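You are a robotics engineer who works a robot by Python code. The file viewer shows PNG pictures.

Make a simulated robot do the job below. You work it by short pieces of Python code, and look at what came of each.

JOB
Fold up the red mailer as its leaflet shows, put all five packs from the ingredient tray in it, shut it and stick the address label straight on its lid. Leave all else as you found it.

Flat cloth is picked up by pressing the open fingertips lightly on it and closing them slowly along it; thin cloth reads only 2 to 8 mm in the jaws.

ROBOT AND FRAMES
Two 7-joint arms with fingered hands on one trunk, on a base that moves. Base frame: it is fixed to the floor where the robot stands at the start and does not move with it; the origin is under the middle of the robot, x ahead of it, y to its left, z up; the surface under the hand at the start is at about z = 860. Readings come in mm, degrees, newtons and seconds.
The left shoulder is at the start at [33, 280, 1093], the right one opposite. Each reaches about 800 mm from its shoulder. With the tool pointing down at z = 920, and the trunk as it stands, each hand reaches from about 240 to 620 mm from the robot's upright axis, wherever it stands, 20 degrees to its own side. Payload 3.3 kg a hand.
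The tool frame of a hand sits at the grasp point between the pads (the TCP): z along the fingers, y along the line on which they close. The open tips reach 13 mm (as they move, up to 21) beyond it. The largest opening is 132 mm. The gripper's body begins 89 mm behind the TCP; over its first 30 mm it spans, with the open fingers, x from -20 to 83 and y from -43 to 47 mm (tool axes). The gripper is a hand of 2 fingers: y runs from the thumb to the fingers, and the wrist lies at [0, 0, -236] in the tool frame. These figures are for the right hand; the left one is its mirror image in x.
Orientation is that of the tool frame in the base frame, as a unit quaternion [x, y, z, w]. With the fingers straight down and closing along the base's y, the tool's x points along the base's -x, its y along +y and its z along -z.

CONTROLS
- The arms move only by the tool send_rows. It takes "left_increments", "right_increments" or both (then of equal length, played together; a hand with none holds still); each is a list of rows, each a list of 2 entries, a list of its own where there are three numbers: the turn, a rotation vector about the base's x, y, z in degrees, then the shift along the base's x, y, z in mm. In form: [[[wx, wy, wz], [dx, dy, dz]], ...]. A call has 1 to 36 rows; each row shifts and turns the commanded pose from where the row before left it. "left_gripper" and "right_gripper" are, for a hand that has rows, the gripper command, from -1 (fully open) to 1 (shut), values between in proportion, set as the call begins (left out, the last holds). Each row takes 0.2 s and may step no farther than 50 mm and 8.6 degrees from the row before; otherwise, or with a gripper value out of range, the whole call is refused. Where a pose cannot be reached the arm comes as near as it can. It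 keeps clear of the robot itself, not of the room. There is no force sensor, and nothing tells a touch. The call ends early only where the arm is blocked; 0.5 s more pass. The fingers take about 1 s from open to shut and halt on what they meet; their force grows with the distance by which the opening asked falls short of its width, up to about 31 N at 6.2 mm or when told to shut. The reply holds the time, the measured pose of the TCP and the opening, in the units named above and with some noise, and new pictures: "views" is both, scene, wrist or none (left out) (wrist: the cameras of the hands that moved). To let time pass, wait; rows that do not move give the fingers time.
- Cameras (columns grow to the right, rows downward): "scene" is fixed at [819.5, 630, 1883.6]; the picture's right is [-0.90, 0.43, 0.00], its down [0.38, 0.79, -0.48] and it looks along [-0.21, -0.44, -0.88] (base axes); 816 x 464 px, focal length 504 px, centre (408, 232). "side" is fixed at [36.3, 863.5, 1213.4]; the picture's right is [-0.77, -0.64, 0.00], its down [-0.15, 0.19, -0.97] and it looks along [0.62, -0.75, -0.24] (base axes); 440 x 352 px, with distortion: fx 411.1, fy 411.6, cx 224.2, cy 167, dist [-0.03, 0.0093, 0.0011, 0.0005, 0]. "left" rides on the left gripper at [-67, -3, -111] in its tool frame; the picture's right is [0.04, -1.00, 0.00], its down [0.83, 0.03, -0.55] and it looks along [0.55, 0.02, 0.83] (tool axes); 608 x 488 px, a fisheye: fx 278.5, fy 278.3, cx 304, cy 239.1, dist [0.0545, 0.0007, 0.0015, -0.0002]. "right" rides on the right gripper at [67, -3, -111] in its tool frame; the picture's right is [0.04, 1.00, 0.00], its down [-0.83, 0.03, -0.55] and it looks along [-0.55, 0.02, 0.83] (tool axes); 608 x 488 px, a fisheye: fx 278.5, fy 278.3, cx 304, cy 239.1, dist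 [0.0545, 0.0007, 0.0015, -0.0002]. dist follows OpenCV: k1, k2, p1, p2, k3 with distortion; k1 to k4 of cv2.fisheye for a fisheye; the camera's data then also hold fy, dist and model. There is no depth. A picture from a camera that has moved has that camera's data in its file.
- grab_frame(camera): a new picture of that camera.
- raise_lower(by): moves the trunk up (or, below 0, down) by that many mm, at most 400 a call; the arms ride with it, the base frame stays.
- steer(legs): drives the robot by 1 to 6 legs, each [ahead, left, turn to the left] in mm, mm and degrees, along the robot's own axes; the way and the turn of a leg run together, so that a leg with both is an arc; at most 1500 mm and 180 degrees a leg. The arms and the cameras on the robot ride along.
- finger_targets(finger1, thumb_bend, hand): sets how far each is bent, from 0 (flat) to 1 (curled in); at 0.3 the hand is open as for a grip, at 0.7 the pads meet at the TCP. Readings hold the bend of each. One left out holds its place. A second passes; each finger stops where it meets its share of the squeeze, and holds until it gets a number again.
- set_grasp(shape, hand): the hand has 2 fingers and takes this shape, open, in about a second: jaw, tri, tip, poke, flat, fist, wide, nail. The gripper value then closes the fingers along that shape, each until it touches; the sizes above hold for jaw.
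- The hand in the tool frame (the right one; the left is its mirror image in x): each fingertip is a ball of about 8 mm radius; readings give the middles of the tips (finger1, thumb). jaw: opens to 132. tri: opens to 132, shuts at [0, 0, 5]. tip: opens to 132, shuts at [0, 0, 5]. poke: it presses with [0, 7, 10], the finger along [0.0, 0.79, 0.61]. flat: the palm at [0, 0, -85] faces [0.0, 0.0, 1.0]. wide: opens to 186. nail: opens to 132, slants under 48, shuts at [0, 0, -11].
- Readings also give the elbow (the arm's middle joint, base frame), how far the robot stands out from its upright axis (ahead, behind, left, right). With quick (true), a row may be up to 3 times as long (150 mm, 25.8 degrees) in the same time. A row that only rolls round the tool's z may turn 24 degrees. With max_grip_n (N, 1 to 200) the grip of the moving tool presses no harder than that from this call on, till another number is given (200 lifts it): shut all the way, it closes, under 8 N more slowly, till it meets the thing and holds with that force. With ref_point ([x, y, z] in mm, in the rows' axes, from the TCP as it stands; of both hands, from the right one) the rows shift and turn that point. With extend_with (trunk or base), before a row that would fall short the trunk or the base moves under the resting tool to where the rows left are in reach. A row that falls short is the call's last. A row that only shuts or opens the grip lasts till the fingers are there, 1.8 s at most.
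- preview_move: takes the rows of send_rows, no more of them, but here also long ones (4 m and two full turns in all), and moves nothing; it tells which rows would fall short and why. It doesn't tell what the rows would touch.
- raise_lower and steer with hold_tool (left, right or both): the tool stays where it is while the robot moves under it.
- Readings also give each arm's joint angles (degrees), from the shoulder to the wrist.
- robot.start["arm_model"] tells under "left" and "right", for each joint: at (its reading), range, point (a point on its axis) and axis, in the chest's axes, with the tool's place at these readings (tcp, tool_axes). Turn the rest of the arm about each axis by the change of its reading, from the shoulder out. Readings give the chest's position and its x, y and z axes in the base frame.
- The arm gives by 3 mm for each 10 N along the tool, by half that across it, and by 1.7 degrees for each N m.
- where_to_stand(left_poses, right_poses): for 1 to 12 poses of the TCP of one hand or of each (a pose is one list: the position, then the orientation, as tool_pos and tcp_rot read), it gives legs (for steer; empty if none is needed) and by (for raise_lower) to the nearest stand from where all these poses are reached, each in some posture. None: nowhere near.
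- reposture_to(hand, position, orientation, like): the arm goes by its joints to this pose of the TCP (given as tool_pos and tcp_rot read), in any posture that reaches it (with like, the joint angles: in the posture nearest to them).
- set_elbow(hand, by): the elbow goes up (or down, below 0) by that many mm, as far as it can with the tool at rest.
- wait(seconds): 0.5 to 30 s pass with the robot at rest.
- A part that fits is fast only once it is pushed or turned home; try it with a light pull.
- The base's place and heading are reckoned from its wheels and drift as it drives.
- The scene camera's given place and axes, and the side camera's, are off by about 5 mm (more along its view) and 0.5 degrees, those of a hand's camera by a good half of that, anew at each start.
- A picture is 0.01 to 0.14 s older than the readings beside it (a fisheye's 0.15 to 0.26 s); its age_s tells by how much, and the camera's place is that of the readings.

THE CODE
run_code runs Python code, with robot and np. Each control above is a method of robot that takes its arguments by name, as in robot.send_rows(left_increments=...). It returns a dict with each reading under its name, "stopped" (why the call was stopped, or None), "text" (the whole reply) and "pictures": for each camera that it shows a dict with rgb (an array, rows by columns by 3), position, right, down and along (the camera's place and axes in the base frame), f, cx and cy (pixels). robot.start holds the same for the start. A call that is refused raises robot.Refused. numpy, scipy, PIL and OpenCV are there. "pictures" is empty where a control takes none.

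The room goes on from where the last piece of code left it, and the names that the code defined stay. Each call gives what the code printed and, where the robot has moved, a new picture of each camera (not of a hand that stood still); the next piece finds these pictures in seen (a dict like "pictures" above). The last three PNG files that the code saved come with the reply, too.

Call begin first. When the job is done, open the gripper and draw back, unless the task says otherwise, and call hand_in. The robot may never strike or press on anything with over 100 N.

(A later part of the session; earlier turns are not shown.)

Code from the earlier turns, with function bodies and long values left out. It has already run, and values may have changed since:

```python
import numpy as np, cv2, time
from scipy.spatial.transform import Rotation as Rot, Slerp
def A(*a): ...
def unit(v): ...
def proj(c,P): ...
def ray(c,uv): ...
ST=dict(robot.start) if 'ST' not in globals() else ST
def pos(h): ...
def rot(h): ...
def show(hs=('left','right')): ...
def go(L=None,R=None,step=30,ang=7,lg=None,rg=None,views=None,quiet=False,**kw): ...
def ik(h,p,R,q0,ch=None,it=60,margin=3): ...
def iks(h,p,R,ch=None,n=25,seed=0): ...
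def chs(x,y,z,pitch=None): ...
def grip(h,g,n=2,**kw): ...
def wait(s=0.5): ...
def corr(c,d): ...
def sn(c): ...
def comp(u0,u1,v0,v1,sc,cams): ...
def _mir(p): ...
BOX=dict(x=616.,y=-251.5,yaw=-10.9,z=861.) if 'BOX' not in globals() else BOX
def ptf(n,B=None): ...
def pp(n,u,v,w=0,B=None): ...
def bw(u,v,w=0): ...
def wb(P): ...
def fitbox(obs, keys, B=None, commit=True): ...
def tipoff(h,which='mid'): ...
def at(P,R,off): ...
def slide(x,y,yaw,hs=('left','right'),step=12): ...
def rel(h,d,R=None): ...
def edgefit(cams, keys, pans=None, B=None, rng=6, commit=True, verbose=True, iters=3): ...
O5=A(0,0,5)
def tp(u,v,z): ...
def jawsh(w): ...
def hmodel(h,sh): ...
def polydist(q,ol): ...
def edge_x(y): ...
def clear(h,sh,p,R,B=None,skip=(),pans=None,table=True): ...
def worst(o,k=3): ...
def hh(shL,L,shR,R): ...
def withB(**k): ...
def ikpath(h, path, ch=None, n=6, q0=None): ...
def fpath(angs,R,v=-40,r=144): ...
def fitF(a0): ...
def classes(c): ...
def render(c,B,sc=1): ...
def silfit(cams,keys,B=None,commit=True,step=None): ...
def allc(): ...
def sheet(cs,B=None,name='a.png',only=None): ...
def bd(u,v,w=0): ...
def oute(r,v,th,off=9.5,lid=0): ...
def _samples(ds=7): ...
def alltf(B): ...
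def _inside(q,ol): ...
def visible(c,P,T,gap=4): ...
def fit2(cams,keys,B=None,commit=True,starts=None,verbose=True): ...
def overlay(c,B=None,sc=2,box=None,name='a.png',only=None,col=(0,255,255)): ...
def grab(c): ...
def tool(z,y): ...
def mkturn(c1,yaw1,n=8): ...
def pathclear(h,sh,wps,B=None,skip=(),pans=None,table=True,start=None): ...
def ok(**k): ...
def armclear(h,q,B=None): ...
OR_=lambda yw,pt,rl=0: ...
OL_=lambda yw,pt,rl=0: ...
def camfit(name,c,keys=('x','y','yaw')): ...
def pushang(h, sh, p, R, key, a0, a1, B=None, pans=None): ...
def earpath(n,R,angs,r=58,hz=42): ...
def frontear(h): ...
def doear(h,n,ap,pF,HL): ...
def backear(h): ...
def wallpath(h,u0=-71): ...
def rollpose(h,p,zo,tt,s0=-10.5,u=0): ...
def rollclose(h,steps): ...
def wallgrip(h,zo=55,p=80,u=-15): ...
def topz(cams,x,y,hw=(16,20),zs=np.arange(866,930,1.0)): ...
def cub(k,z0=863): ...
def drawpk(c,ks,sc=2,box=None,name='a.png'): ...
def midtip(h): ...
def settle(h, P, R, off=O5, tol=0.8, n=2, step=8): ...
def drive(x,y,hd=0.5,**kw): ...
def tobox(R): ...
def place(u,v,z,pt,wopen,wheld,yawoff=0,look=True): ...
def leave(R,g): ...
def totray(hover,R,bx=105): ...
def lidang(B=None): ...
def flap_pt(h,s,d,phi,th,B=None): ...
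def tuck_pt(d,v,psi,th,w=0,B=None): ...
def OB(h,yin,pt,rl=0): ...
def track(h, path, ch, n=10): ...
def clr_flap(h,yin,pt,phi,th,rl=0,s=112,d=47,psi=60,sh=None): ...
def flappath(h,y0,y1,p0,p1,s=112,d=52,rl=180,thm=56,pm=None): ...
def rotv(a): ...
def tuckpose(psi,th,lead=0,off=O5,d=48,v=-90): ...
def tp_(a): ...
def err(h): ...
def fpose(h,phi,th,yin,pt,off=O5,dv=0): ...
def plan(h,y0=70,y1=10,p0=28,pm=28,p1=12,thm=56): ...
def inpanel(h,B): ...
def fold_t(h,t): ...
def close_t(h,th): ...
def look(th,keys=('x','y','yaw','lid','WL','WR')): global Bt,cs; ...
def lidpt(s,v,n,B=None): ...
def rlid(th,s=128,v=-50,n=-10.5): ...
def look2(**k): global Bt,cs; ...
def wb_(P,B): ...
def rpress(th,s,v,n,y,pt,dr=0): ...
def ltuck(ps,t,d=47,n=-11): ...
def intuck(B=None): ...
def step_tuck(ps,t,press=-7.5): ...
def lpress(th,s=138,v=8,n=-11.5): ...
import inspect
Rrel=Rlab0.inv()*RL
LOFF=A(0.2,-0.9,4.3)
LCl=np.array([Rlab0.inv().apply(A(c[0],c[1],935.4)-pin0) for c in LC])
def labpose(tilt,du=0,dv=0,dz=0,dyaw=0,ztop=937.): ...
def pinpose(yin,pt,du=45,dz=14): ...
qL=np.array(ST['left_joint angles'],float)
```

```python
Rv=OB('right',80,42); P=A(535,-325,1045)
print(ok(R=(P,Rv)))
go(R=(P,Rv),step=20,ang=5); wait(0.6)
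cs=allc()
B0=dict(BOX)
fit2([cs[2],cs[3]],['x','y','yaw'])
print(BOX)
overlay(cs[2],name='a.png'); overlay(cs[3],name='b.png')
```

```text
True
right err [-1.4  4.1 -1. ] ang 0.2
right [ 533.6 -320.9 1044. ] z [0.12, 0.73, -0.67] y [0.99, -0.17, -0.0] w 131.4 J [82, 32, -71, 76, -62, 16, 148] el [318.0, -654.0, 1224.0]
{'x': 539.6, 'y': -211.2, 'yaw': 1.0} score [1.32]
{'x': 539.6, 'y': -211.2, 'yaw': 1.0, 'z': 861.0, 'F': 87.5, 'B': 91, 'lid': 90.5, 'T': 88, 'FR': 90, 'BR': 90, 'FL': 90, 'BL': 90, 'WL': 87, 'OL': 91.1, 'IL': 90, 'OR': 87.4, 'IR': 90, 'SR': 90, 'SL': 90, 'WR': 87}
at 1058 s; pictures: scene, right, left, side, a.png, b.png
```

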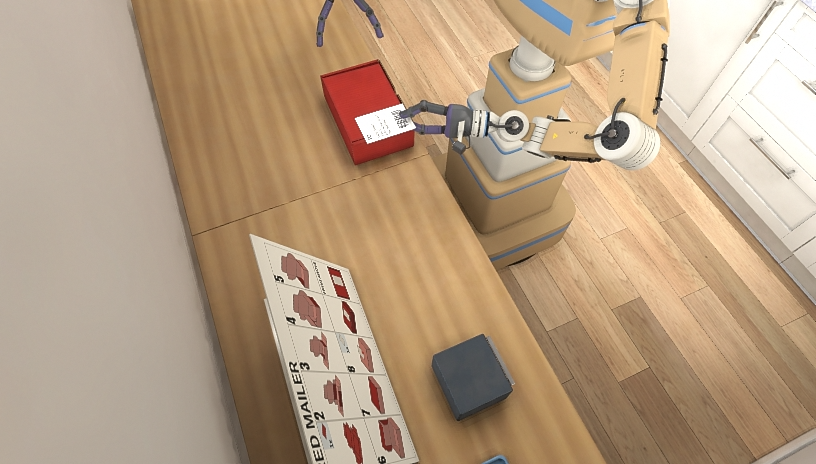

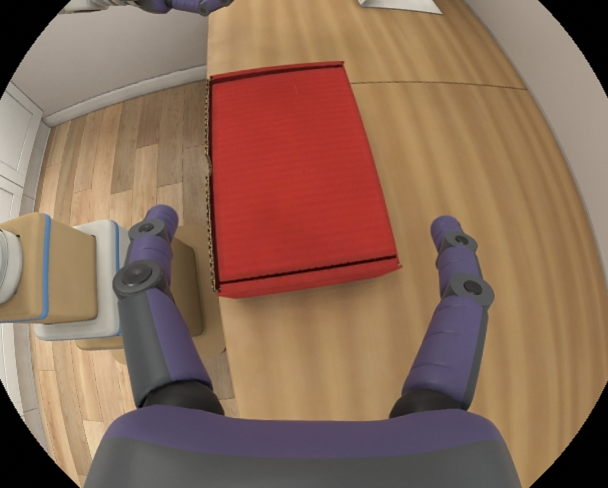

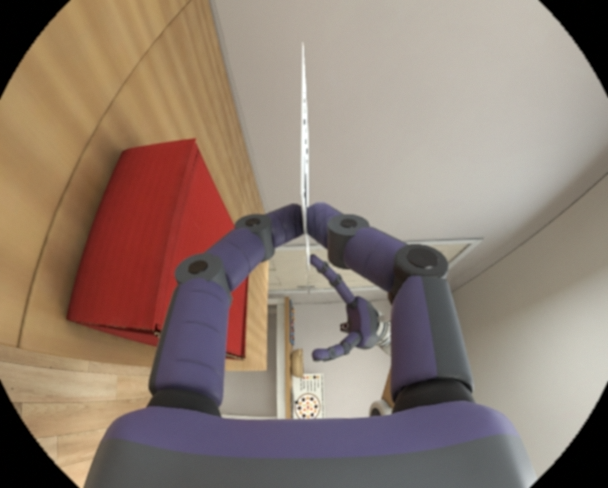

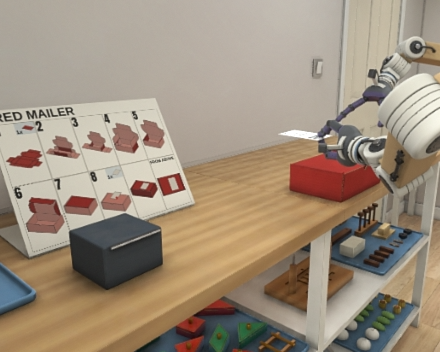

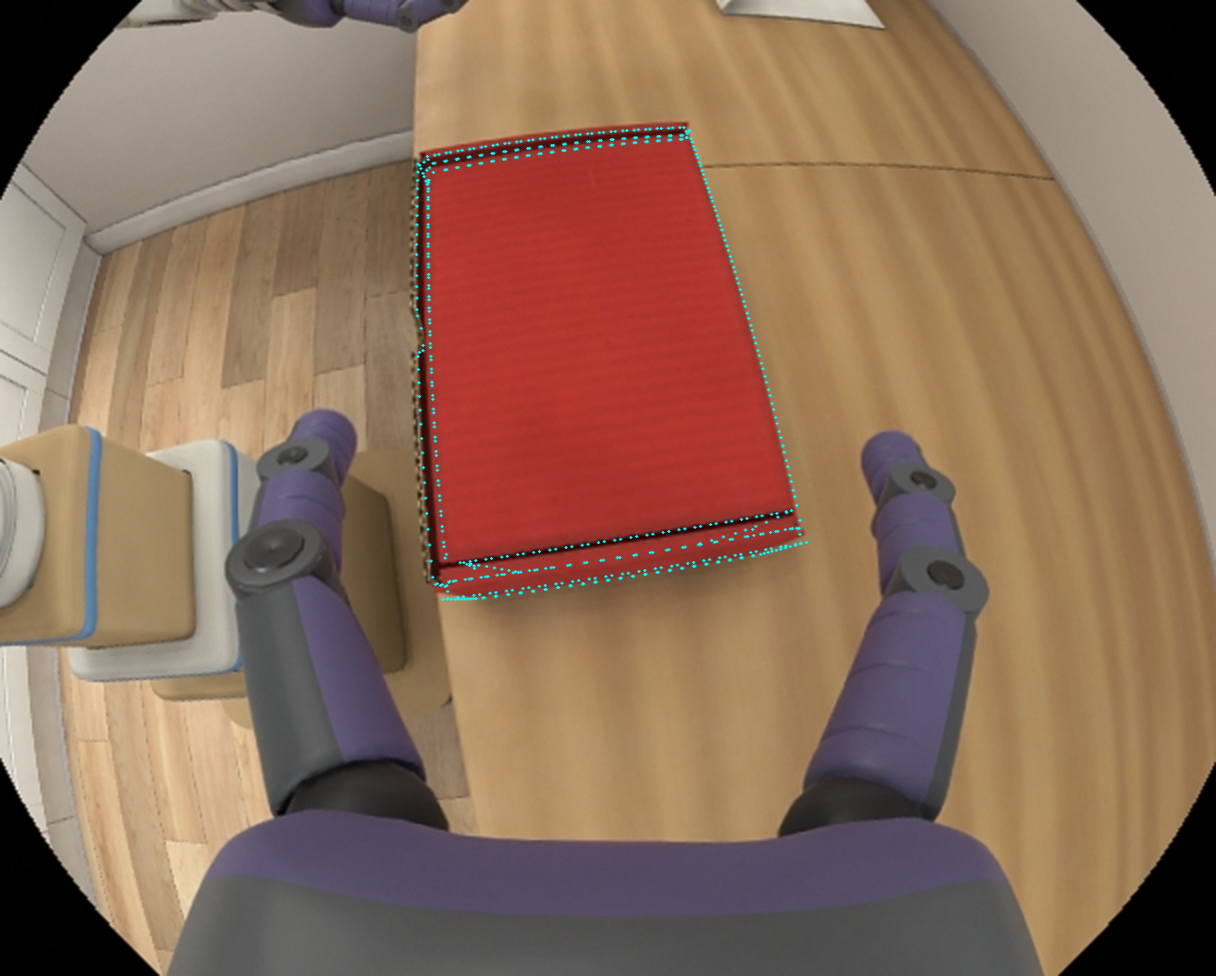

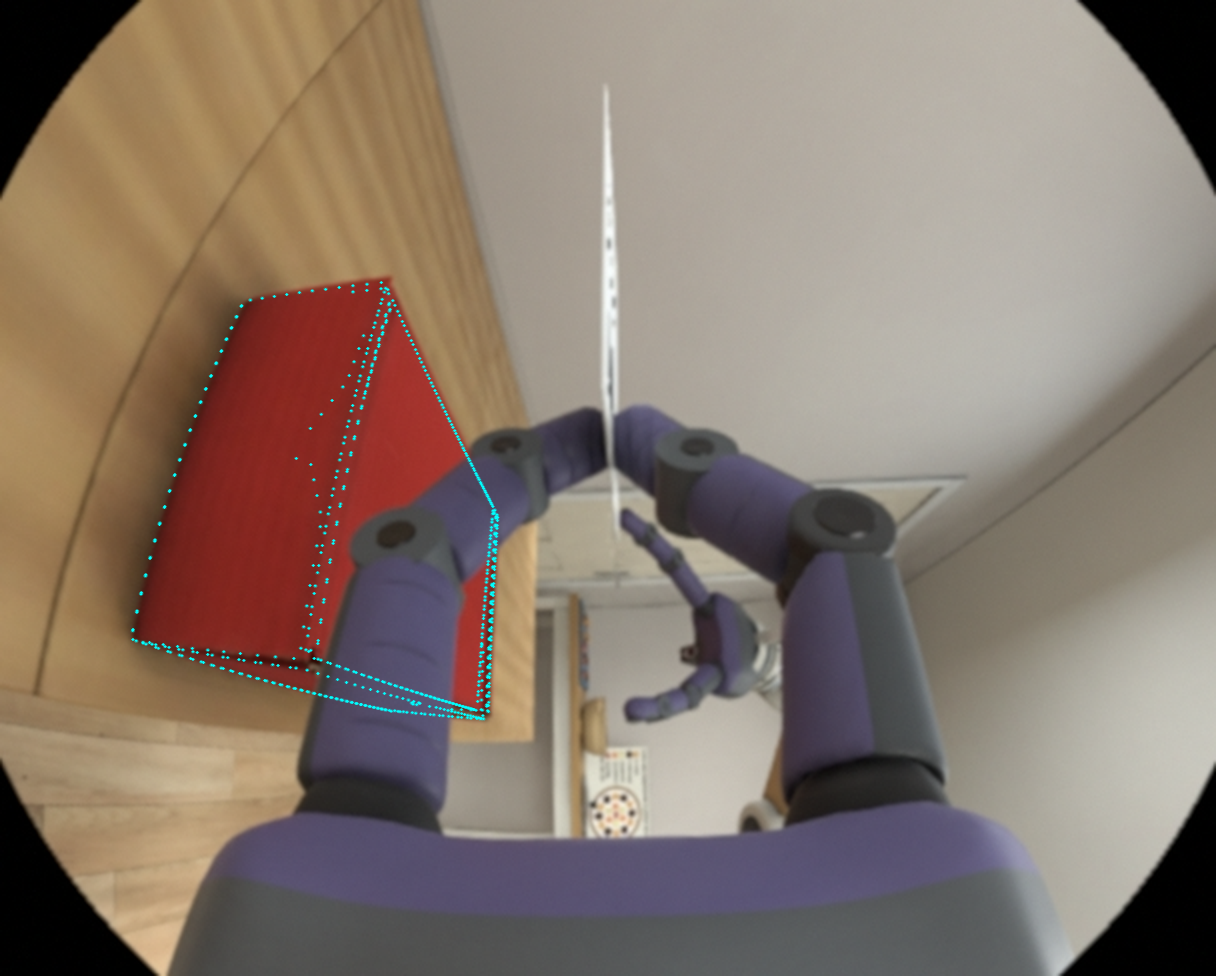

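```python
p1=labpose(8,dz=70); p2=labpose(22,dz=25)
print(ok(L=[p1,p2]) if False else ok(L=p1), p1[0],p2[0])
go(L=p1,step=15,ang=4); print(ok(L=p2)); go(L=p2,step=10,ang=3); wait(0.6)
err('left'); cs=allc()
def labcorners():
    Rl=rot('left')*Rrel.inv(); Pp=pos('left')+rot('left').apply(LOFF)
    return Pp+Rl.apply(LCl)
def drawlab(c,name,sc=2):
    from PIL import Image,ImageDraw
    im=Image.fromarray(c['rgb']).resize((c['rgb'].shape[1]*sc,c['rgb'].shape[0]*sc),Image.LANCZOS); d=ImageDraw.Draw(im)
    C=labcorners()
    for i in range(4):
        for t in np.linspace(0,1,12):
            x,y=(np.array(proj(c,C[i]*(1-t)+C[(i+1)%4]*t)).ravel()[:2]+0.5)*sc-0.5; d.ellipse([x-1.5,y-1.5,x+1.5,y+1.5],fill=(0,255,0))
    im.save(name)
print([wb(c) for c in labcorners()])
drawlab(cs[2],'a.png')
```

```text
True [ 492.5 -229.7 1020.8] [ 498.9 -229.6 1000.7]
left err [ 1.8  2.5 -1.2] ang 0.2
left [ 494.3 -227.2 1019.6] z [0.87, -0.48, -0.12] y [-0.14, -0.01, -0.99] w 0.5 J [54, 24, -105, 110, 53, -41, -138] el [240.0, 130.0, 1080.0]
True
left err [-0.1  1.8 -0.6] ang 0.2
left [ 498.8 -227.8 1000.1] z [0.81, -0.48, -0.32] y [-0.37, -0.01, -0.93] w 0.5 J [59, 28, -97, 112, 24, -51, -110] el [248.0, 144.0, 1112.0]
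left err [-0.2  1.7 -0.4] rot [ 0.   0.1 -0. ] tips [[0.2, 4.9, 4.9], [0.2, -6.7, 3.7]] bend [0.71, 0.71]
[array([ 57. ,  21.2, 100.4]), array([ 56.6, -55.5, 100.5]), array([-49.2, -55.3, 143.5]), array([-48.9,  20.8, 143.4])]
at 1063 s; pictures: scene, left, side, a.png
```

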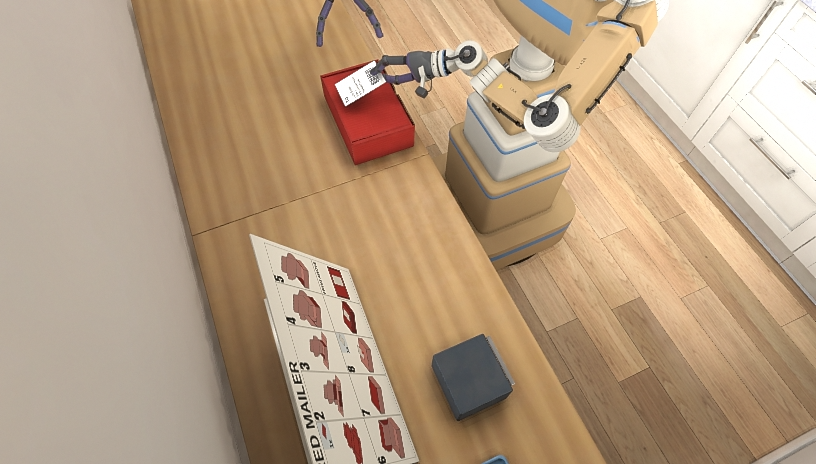

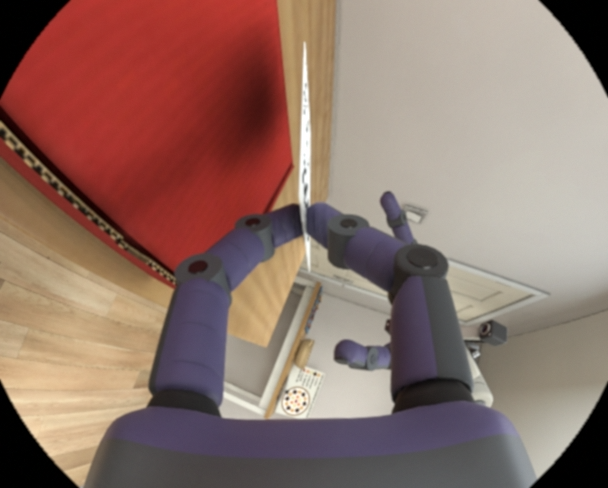

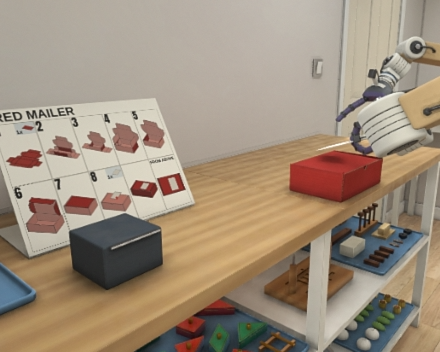

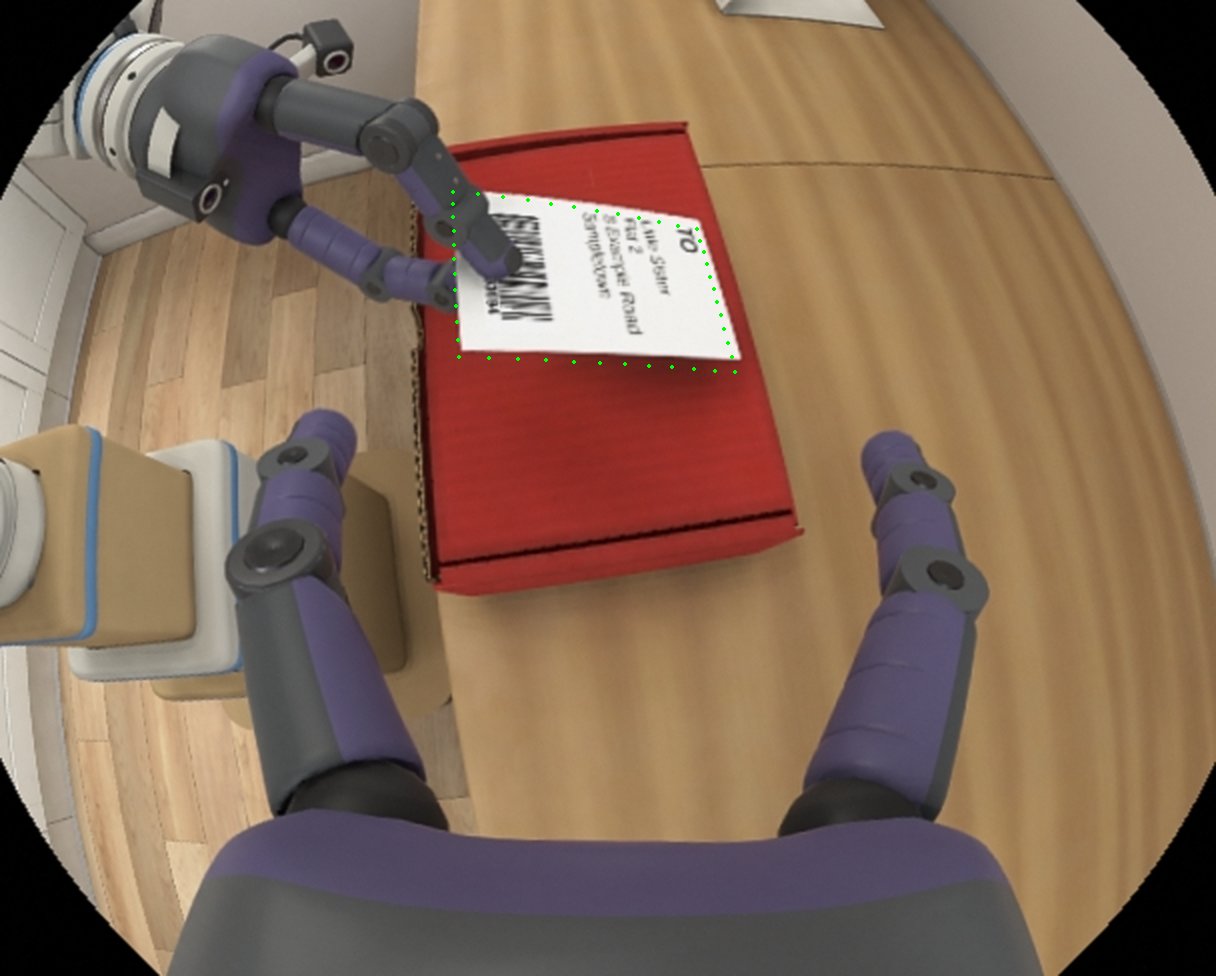

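```python
V=[cs[2]]
for P,R in ((A(560,-345,1000),OB('right',85,22)),(A(580,-275,1045),OB('right',80,50))):
    if ok(R=(P,R)):
        go(R=(P,R),step=20,ang=5,quiet=True); wait(0.7); c=grab('right'); c['lab']=labcorners(); V.append(c); show()
        drawlab(c,'v%d.png'%len(V))
V[0]['lab']=V[1]['lab']
```

```text
left [ 498.6 -228.  1000.2] z [0.81, -0.49, -0.33] y [-0.38, -0.01, -0.93] w 0.5 J [59, 28, -97, 113, 23, -51, -110] el [249.0, 143.0, 1113.0]
right [ 560.1 -343.4  998.8] z [0.06, 0.92, -0.38] y [1.0, -0.07, -0.0] w 131.4 J [73, 28, -77, 47, -50, 47, 124] el [318.0, -636.0, 1181.0]
left [ 498.8 -226.8 1000.2] z [0.81, -0.49, -0.33] y [-0.38, -0.01, -0.93] w 0.5 J [59, 28, -97, 113, 23, -51, -110] el [251.0, 145.0, 1109.0]
right [ 579.5 -271.9 1044.3] z [0.1, 0.63, -0.77] y [0.99, -0.15, 0.0] w 131.4 J [94, 8, -88, 41, -63, 28, 142] el [343.0, -535.0, 1270.0]
at 1068 s; pictures: scene, right, side, v2.png, v3.png
```

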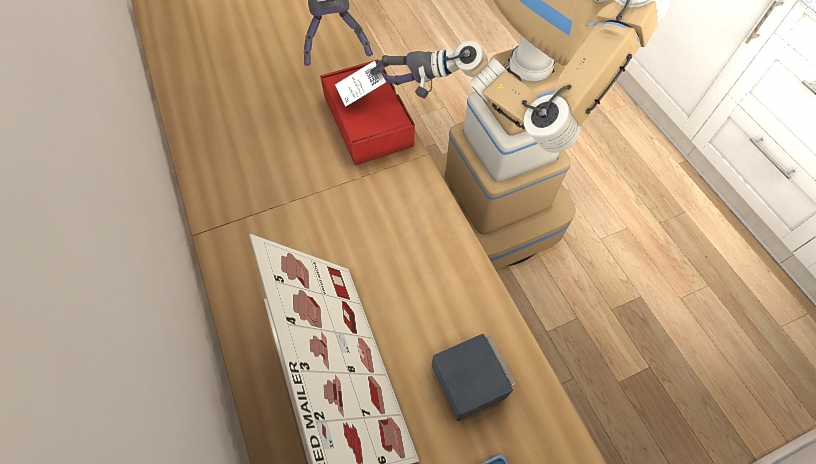

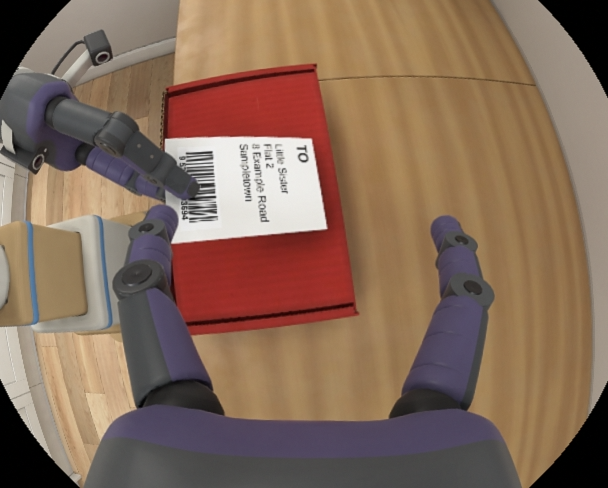

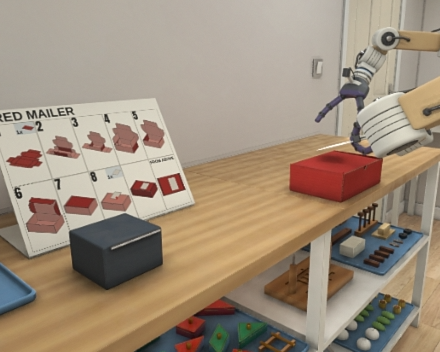

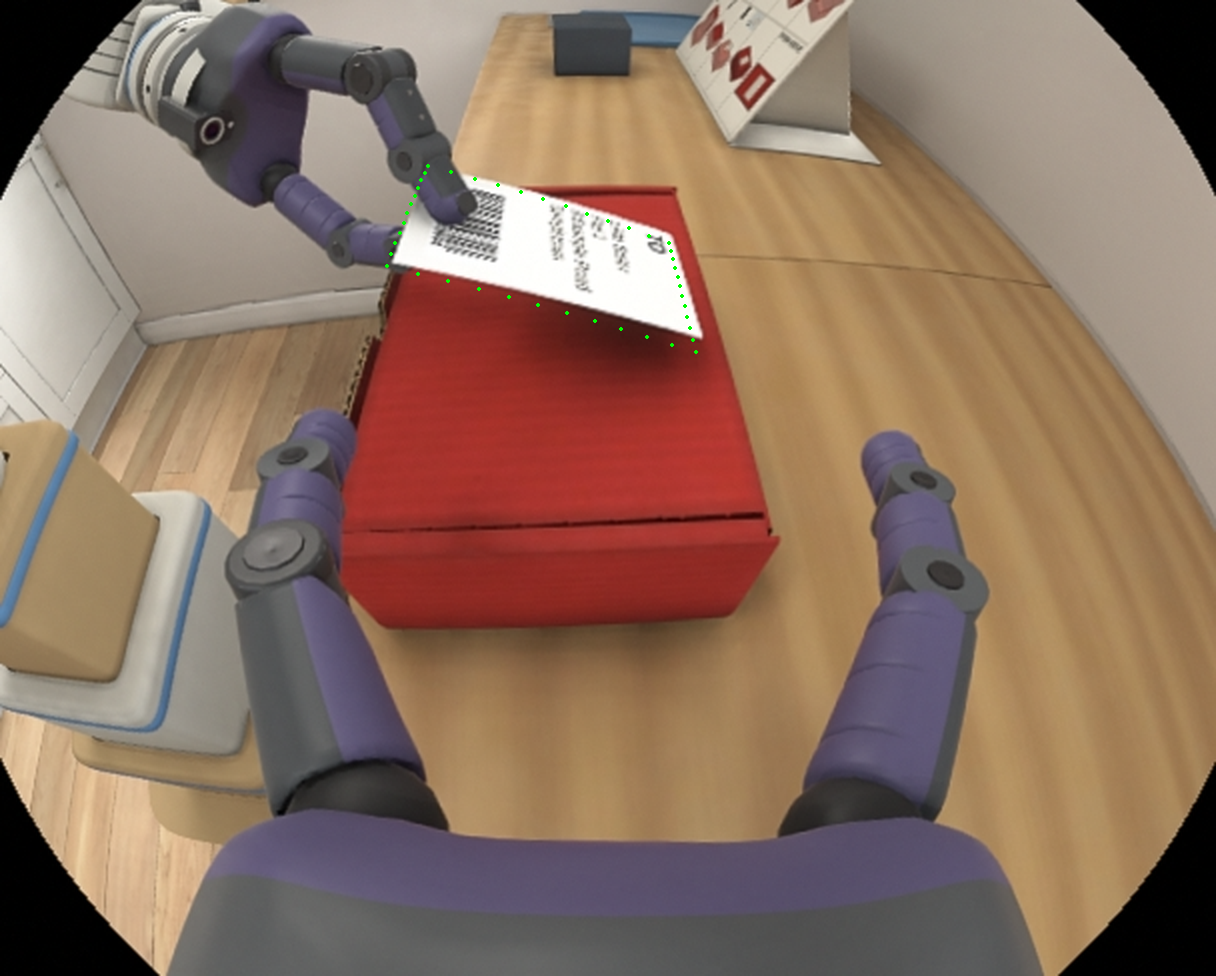

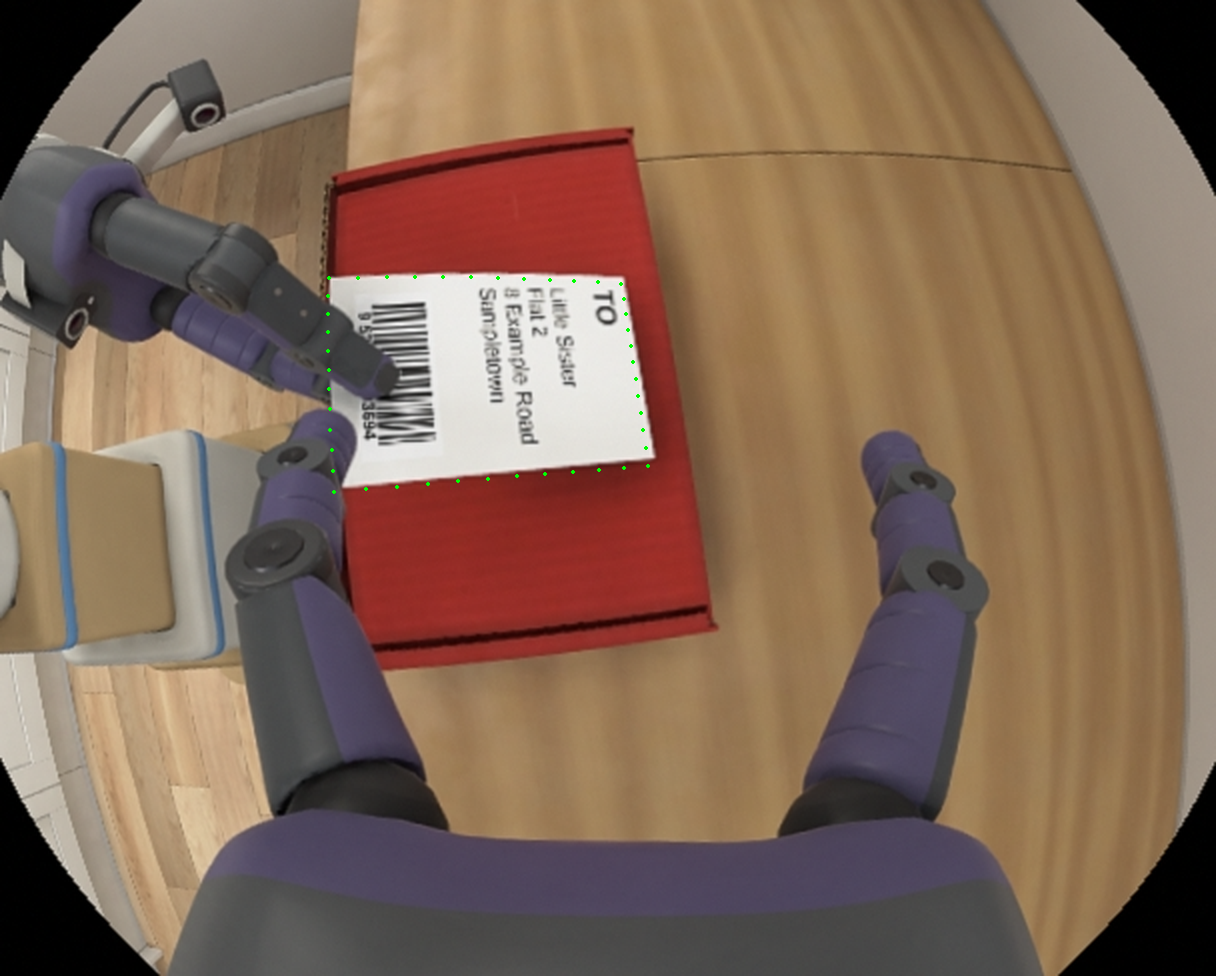

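```python
from scipy.optimize import least_squares
from scipy.ndimage import map_coordinates, gaussian_filter1d
def pj(c,P): return np.array([np.array(proj(c,p)).ravel()[:2] for p in np.atleast_2d(P)])
def rectpts(x,L,W):
    R=Rot.from_euler('ZYX',x[3:6],degrees=True)
    return x[:3]+R.apply([[L/2,W/2,0],[L/2,-W/2,0],[-L/2,-W/2,0],[-L/2,W/2,0]])
def findedges(c,C,feat,rad=9,n=24,thr=20,insidechk=None):
    out=[]; ctr=pj(c,C.mean(0))[0]
    for i in range(4):
        a,b=C[i],C[(i+1)%4]
        for t in np.linspace(0.08,0.92,n):
            p=pj(c,a*(1-t)+b*t)[0]; q=pj(c,a*(1-t-0.01)+b*(t+0.01))[0]; d=unit(q-p); nn=A(d[1],-d[0])
            if nn@(p-ctr)<0: nn=-nn
            s=np.arange(-rad,rad+0.01,0.25); xy=p+np.outer(s,nn)
            if xy.min()<2 or xy[:,0].max()>605 or xy[:,1].max()>485: continue
            rgb=np.stack([map_coordinates(c['rgb'][...,k].astype(float),[xy[:,1],xy[:,0]],order=1) for k in range(3)],1)
            f=feat(rgb,i); g=-gaussian_filter1d(f,2,order=1)*4; k=np.argmax(g)
            if g[k]<thr or k<10 or k>len(s)-8: continue
            if insidechk and not insidechk(rgb[k-10],rgb[k+7],i): continue
            out.append((i,xy[k]))
    return out
def fitrect(views,x0,L,W,feat,chk,freeLW=False,rad=9,thr=20,fix=()):
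    x=np.r_[x0,L,W].astype(float)
    for it in range(3):
        obs=[]
        for c in views:
            sh=c.get('shift',np.zeros(3))
            for i,px in findedges(c,rectpts(x,x[6],x[7])+sh,feat,rad=rad if it==0 else 5,thr=thr,insidechk=chk):
                r=ray(c,*px) if len(inspect.signature(ray).parameters)==3 else ray(c,px)
                r=r[1] if isinstance(r,tuple) else r
                obs.append((i,np.array(c['position'])-sh,unit(r),id(c)))
        fr=[k for k in range(8 if freeLW else 6) if k not in fix]
        def res(y):
            z=x.copy(); z[fr]=y; C=rectpts(z,z[6],z[7]); o=[]
            for i,p,r,_ in obs:
                n=unit(np.cross(C[(i+1)%4]-C[i],r)); o.append(n@(C[i]-p))
            return np.array(o)
        s=least_squares(res,x[fr],loss='soft_l1',f_scale=0.4); x[fr]=s.x
    print('n',[sum(o[0]==i for o in obs) for i in range(4)],'rms',np.sqrt(np.mean(s.fun**2)).round(2),'med',np.median(abs(s.fun)).round(2))
    return x
white=lambda rgb,i: rgb[:,2]
wchk=lambda a,b,i: a.min()>175 and b[2]<150
def labx0():
    C=labcorners(); Rl=rot('left')*Rrel.inv(); return np.r_[C.mean(0),Rl.as_euler('ZYX',degrees=True)]
np.set_printoptions(precision=2,suppress=True)
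for c in V: c['shift']=c['lab'].mean(0)-labcorners().mean(0)
print('pred',labx0())
xl=fitrect(V,labx0(),114.2,76.4,white,wchk,freeLW=True); print('all',xl)
for c in V: print(fitrect([c],xl[:6],xl[6],xl[7],white,wchk))
```

```text
pred [ 543.88 -227.24  982.85    0.97   22.13    0.03]
Traceback (most recent call last):
  File "code204", line 48, in <module>
    xl=fitrect(V,labx0(),114.2,76.4,white,wchk,freeLW=True); print('all',xl)
  File "code204", line 38, in fitrect
    s=least_squares(res,x[fr],loss='soft_l1',f_scale=0.4); x[fr]=s.x
ValueError: `f0` passed has more than 1 dimension.
at 1068 s; pictures: none, as the robot has not moved
```

```python
def lidfeat(rgb,i): return (rgb[:,0]-rgb[:,1]*1.3)
lchk=lambda a,b,i: a[0]>2.2*a[1] and a[0]>110 and b.min()<150 and not (b[2]>b[0])
VL=[dict(c,shift=np.zeros(3)) for c in V]
x0=np.r_[tp(-0.6,-1,936),BOX['yaw'],-1,0]
xb=fitrect(VL,x0,156.2,228,lidfeat,lchk,freeLW=True,rad=6,thr=12); print('lid',xb)
for c in VL: print(fitrect([c],xb[:6],xb[6],xb[7],lidfeat,lchk,rad=6,thr=12,fix=(2,4,5)))
def drawrects(c,rects,name,sc=2):
    from PIL import Image,ImageDraw
    im=Image.fromarray(c['rgb']).resize((c['rgb'].shape[1]*sc,c['rgb'].shape[0]*sc),Image.LANCZOS); d=ImageDraw.Draw(im)
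    for C in rects:
      for i in range(4):
        for t in np.linspace(0,1,14):
            x,y=(pj(c,C[i]*(1-t)+C[(i+1)%4]*t)[0]+0.5)*sc-0.5; d.ellipse([x-1.2,y-1.2,x+1.2,y+1.2],fill=(0,255,0))
    im.save(name)
for k in (0,1,2): drawrects(V[k],[rectpts(xl,*xl[6:])+V[k]['shift'],rectpts(xb,*xb[6:])],'v%d.png'%k)
```

```text
Traceback (most recent call last):
  File "code205", line 5, in <module>
    xb=fitrect(VL,x0,156.2,228,lidfeat,lchk,freeLW=True,rad=6,thr=12); print('lid',xb)
  File "code204", line 38, in fitrect
    s=least_squares(res,x[fr],loss='soft_l1',f_scale=0.4); x[fr]=s.x
ValueError: `f0` passed has more than 1 dimension.
at 1068 s; pictures: none, as the robot has not moved
```

```python
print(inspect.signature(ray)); print(ray(V[0],A(300,200)))
def ray1(c,px):
    r=ray(c,px); r=np.array(r,float).reshape(-1,3); return unit(r[-1])
print(ray1(V[0],A(300,200)), pj(V[0],np.array(V[0]['position'])+200*ray1(V[0],A(300,200))))
def fitrect(views,x0,L,W,feat,chk,freeLW=False,rad=9,thr=20,fix=()):
    x=np.r_[x0,L,W].astype(float)
    for it in range(3):
        obs=[]
        for c in views:
            sh=c.get('shift',np.zeros(3))
            for i,px in findedges(c,rectpts(x,x[6],x[7])+sh,feat,rad=rad if it==0 else 5,thr=thr,insidechk=chk):
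                obs.append((i,np.array(c['position'])-sh,ray1(c,px),id(c)))
        fr=[k for k in range(8 if freeLW else 6) if k not in fix]
        def res(y):
            z=x.copy(); z[fr]=y; C=rectpts(z,z[6],z[7]); o=[]
            for i,p,r,_ in obs:
                n=unit(np.cross(C[(i+1)%4]-C[i],r)); o.append(n@(C[i]-p))
            return np.array(o)
        s=least_squares(res,x[fr],loss='soft_l1',f_scale=0.4); x[fr]=s.x
    print('n',[sum(o[0]==i for o in obs) for i in range(4)],'rms',np.sqrt(np.mean(s.fun**2)).round(2),'med',np.median(abs(s.fun)).round(2))
    return x
print('pred',labx0())
xl=fitrect(V,labx0(),114.2,76.4,white,wchk,freeLW=True); print('all',xl)
for c in V: print(fitrect([c],xl[:6],xl[6],xl[7],white,wchk))
xb=fitrect(VL,x0,156.2,228,lidfeat,lchk,freeLW=True,rad=6,thr=12); print('lid',xb)
for c in VL: print(fitrect([c],xb[:6],xb[6],xb[7],lidfeat,lchk,rad=6,thr=12,fix=(2,4,5)))
def drawrects(c,rects,name,sc=2):
    from PIL import Image,ImageDraw
    im=Image.fromarray(c['rgb']).resize((c['rgb'].shape[1]*sc,c['rgb'].shape[0]*sc),Image.LANCZOS); d=ImageDraw.Draw(im)
    for C in rects:
      for i in range(4):
        for t in np.linspace(0,1,14):
            x,y=(pj(c,C[i]*(1-t)+C[(i+1)%4]*t)[0]+0.5)*sc-0.5; d.ellipse([x-1.2,y-1.2,x+1.2,y+1.2],fill=(0,255,0))
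    im.save(name)
for k in (0,1,2): drawrects(V[k],[rectpts(xl,*xl[6:])+V[k]['shift'],rectpts(xb,*xb[6:])],'v%d.png'%k)
```

```text
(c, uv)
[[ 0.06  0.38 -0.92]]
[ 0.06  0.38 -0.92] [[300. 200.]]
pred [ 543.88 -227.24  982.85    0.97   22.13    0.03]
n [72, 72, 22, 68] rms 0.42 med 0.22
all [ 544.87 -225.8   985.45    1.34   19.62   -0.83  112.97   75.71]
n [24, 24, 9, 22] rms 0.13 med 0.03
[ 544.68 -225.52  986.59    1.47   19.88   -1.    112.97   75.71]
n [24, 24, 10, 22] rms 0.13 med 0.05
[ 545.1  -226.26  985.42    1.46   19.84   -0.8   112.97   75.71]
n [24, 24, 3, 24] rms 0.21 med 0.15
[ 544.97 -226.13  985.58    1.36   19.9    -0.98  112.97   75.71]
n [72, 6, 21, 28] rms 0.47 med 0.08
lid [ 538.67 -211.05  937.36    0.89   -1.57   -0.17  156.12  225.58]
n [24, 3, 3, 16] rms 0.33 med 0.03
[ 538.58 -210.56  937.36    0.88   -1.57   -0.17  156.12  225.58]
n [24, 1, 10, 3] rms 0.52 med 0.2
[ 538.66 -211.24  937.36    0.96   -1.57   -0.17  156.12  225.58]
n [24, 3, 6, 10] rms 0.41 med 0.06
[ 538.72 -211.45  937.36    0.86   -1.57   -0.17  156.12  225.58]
at 1068 s; pictures: v0.png, v1.png, v2.png
```

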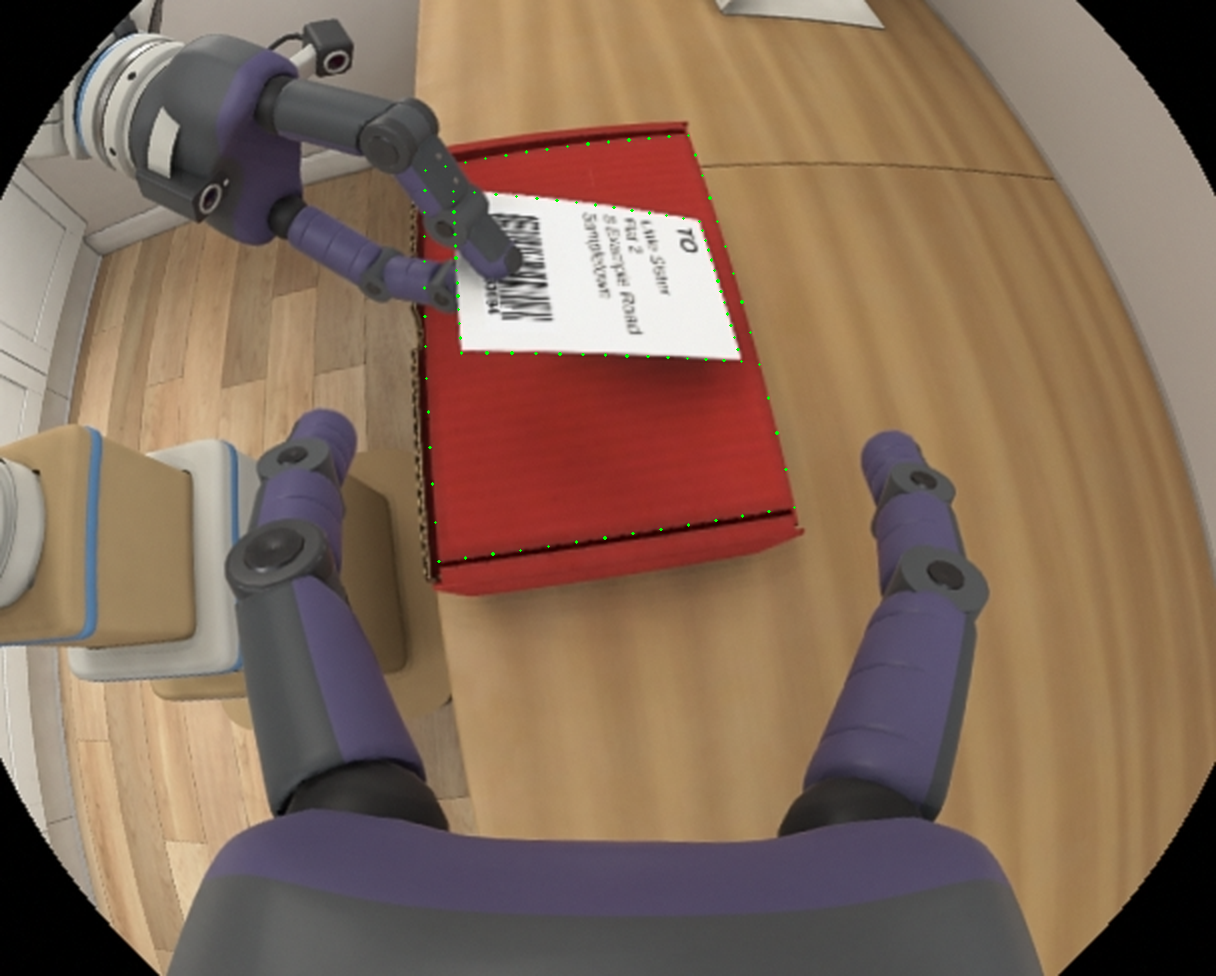

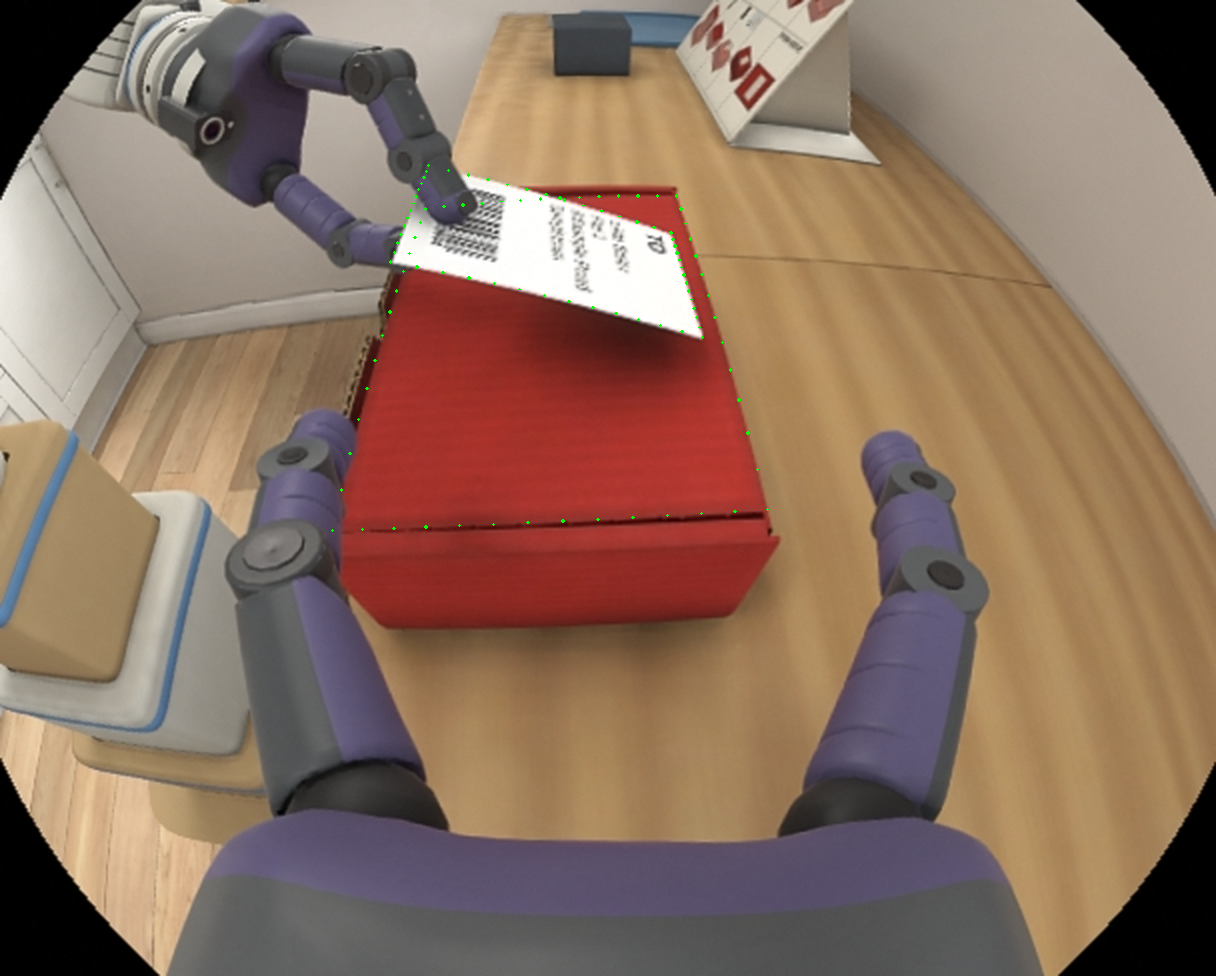

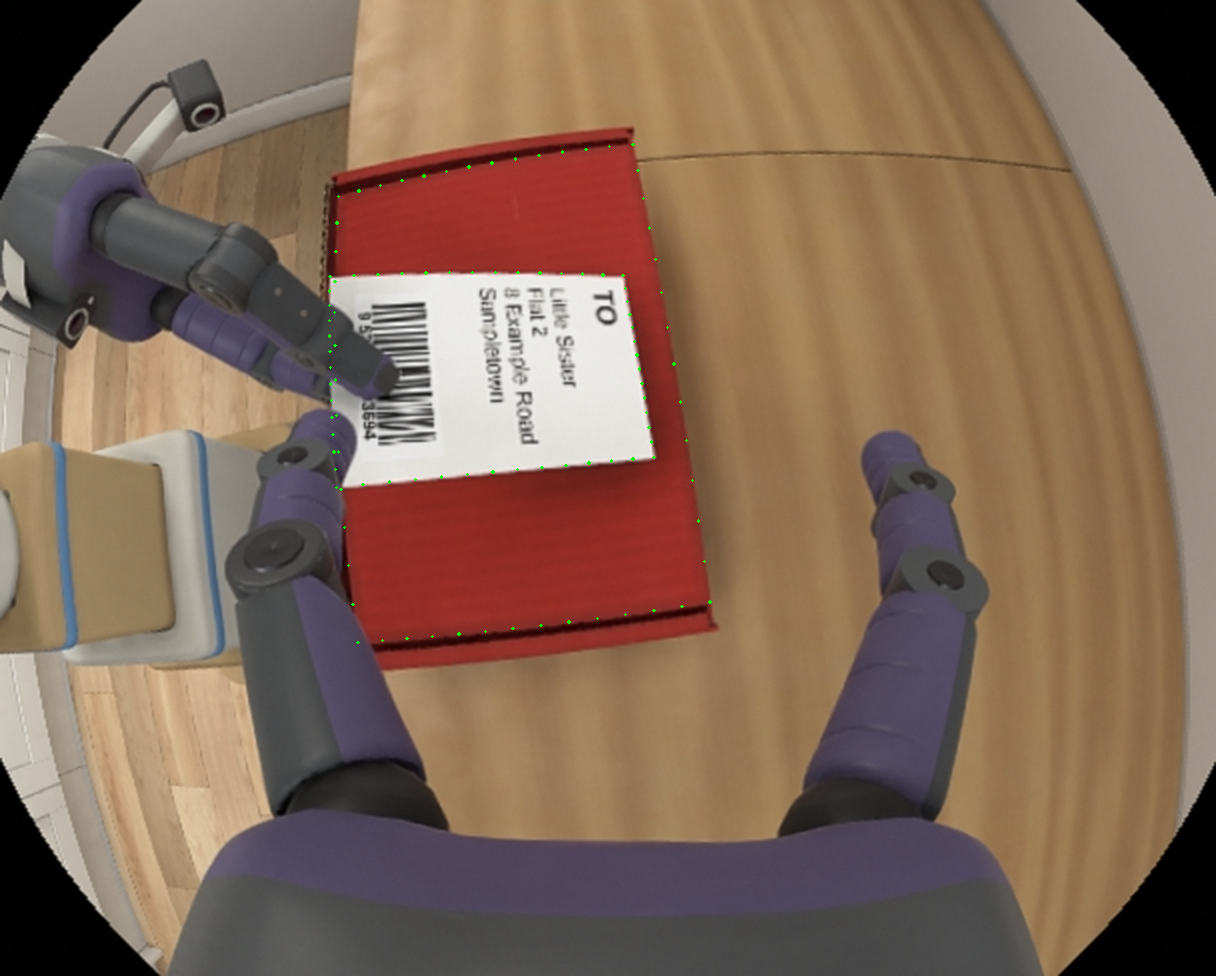

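```python
xl[3:6]=[1.42,19.85,-0.92]; LL,LW=113.0,75.7
Rl=Rot.from_euler('ZYX',xl[3:6],degrees=True)
Rrel=Rl.inv()*rot('left'); COFF=rot('left').inv().apply(xl[:3]-pos('left'))
print('centre in tool',COFF)
def labx0(): return np.r_[pos('left')+rot('left').apply(COFF),(rot('left')*Rrel.inv()).as_euler('ZYX',degrees=True)]
def labcorners(): return rectpts(labx0(),LL,LW)
def lidP(a,b,n=0): return xb[:3]+Rot.from_euler('ZYX',xb[3:6],degrees=True).apply([a,b,n])
def labpose(tilt,gap=0,da=0,db=0):
    R_=Rot.from_euler('ZYX',[xb[3],tilt,xb[5]],degrees=True)
    ctr=lidP(LL/2+da,-18.8+db,gap)-R_.apply([LL/2,0,0])
    return at(ctr,R_*Rrel,COFF)
BOX.update(x=539.3,y=-211.1,yaw=0.9)
print(lidP(LL/2,-18.8), lidP(-78,0), lidP(78,0), 'model lid top',lidpt(20,0,-1.5),lidpt(150,0,-1.5))
for t in (19,20,21,22):
    p,R=labpose(t); print(t,p,worst(clear('left',jawsh(0),p,R)))
print(ST['left_fingertips'],ST['left_bend'])
```

```text
centre in tool [-24.31  -3.7   41.67]
[ 595.43 -228.97  938.96] [ 460.7  -212.26  935.23] [ 616.63 -209.84  939.5 ] model lid top [ 597.93 -210.18  938.46] [ 467.99 -212.22  935.06]
19 [ 495.72 -230.35  971.42] [(3.8, 'F', 'f1'), (5.2, 'lid', 'f2'), (5.4, 'T', 'f2')]
20 [ 496.3  -230.34  973.16] [(5.6, 'F', 'f1'), (7.2, 'lid', 'f2'), (7.7, 'T', 'f2')]
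21 [ 496.91 -230.34  974.88] [(7.5, 'F', 'f1'), (9.1, 'lid', 'f2'), (10.0, 'T', 'f2')]
22 [ 497.55 -230.33  976.6 ] [(9.5, 'F', 'f1'), (11.1, 'lid', 'f2'), (12.3, 'T', 'f2')]
[[0.2, 4.9, 4.9], [0.2, -6.7, 3.7]] [0.71, 0.71]
at 1068 s; pictures: none, as the robot has not moved
```

```python
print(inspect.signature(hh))
TILT=20.5
Rt=Rot.from_euler('ZYX',[xb[3],TILT,xb[5]],degrees=True); nl=Rt.apply([0,0,1]); el_=Rt.apply([1,0,0])
FARP=lidP(LL/2,-18.8)
RP=OB('right',75,50)
NB=A(0,-8.5,5)  # thumb ball (near one) in tool
print('thumb dir',RP.apply([0,-1,0]))
def pinP(h,d=15): return at(FARP-el_*d+nl*10.5+A(0,0,h),RP,NB)
print(pinP(0)[0], 'far ball',pinP(0)[0]+RP.apply([0,8.5,5]), worst(clear('right',jawsh(0),*pinP(0))))
print(ok(R=pinP(70)))
go(R=(A(595,-270,1040),RP),rg=1,step=10,quiet=True,max_grip_n=14); grip('right',1)
pl=labpose(TILT,7); print(ok(L=pl)); go(L=pl,step=5,ang=1.5); settle('left',pl[0],pl[1],off=A(0,0,0))
print(ok(R=pinP(35))); go(R=pinP(35),step=10); wait(0.7)
c=grab('right'); err('right'); err('left')
print('pred',labx0()); x1=fitrect([c],labx0(),LL,LW,white,wchk); print('meas',x1)
x2=fitrect([c],xb[:6],xb[6],xb[7],lidfeat,lchk,rad=6,thr=12,fix=(2,4,5)); print('lid',x2)
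drawrects(c,[rectpts(x1,LL,LW),rectpts(x2,*xb[6:])],'a.png')
```

```text
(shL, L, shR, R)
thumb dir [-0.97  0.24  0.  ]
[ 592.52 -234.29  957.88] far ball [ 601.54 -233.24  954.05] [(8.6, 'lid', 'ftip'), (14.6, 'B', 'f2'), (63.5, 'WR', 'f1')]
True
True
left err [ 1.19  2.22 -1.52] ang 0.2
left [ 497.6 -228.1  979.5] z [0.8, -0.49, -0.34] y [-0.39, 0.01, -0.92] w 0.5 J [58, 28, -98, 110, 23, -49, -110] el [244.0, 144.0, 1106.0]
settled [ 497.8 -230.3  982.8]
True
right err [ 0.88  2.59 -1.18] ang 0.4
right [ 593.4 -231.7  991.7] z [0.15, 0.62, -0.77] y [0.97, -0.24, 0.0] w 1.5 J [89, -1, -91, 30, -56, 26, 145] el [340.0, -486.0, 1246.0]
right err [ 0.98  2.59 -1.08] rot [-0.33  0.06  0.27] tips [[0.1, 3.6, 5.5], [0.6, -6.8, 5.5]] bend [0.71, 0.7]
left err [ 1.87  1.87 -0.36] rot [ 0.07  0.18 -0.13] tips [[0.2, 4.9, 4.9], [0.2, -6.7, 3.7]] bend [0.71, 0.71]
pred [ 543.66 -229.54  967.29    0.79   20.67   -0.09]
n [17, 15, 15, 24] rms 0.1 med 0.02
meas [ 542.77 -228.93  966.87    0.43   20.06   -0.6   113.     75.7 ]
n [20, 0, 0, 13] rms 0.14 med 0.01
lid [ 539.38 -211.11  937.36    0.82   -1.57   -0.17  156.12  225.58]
at 1076 s; pictures: scene, right, left, side, a.png
```

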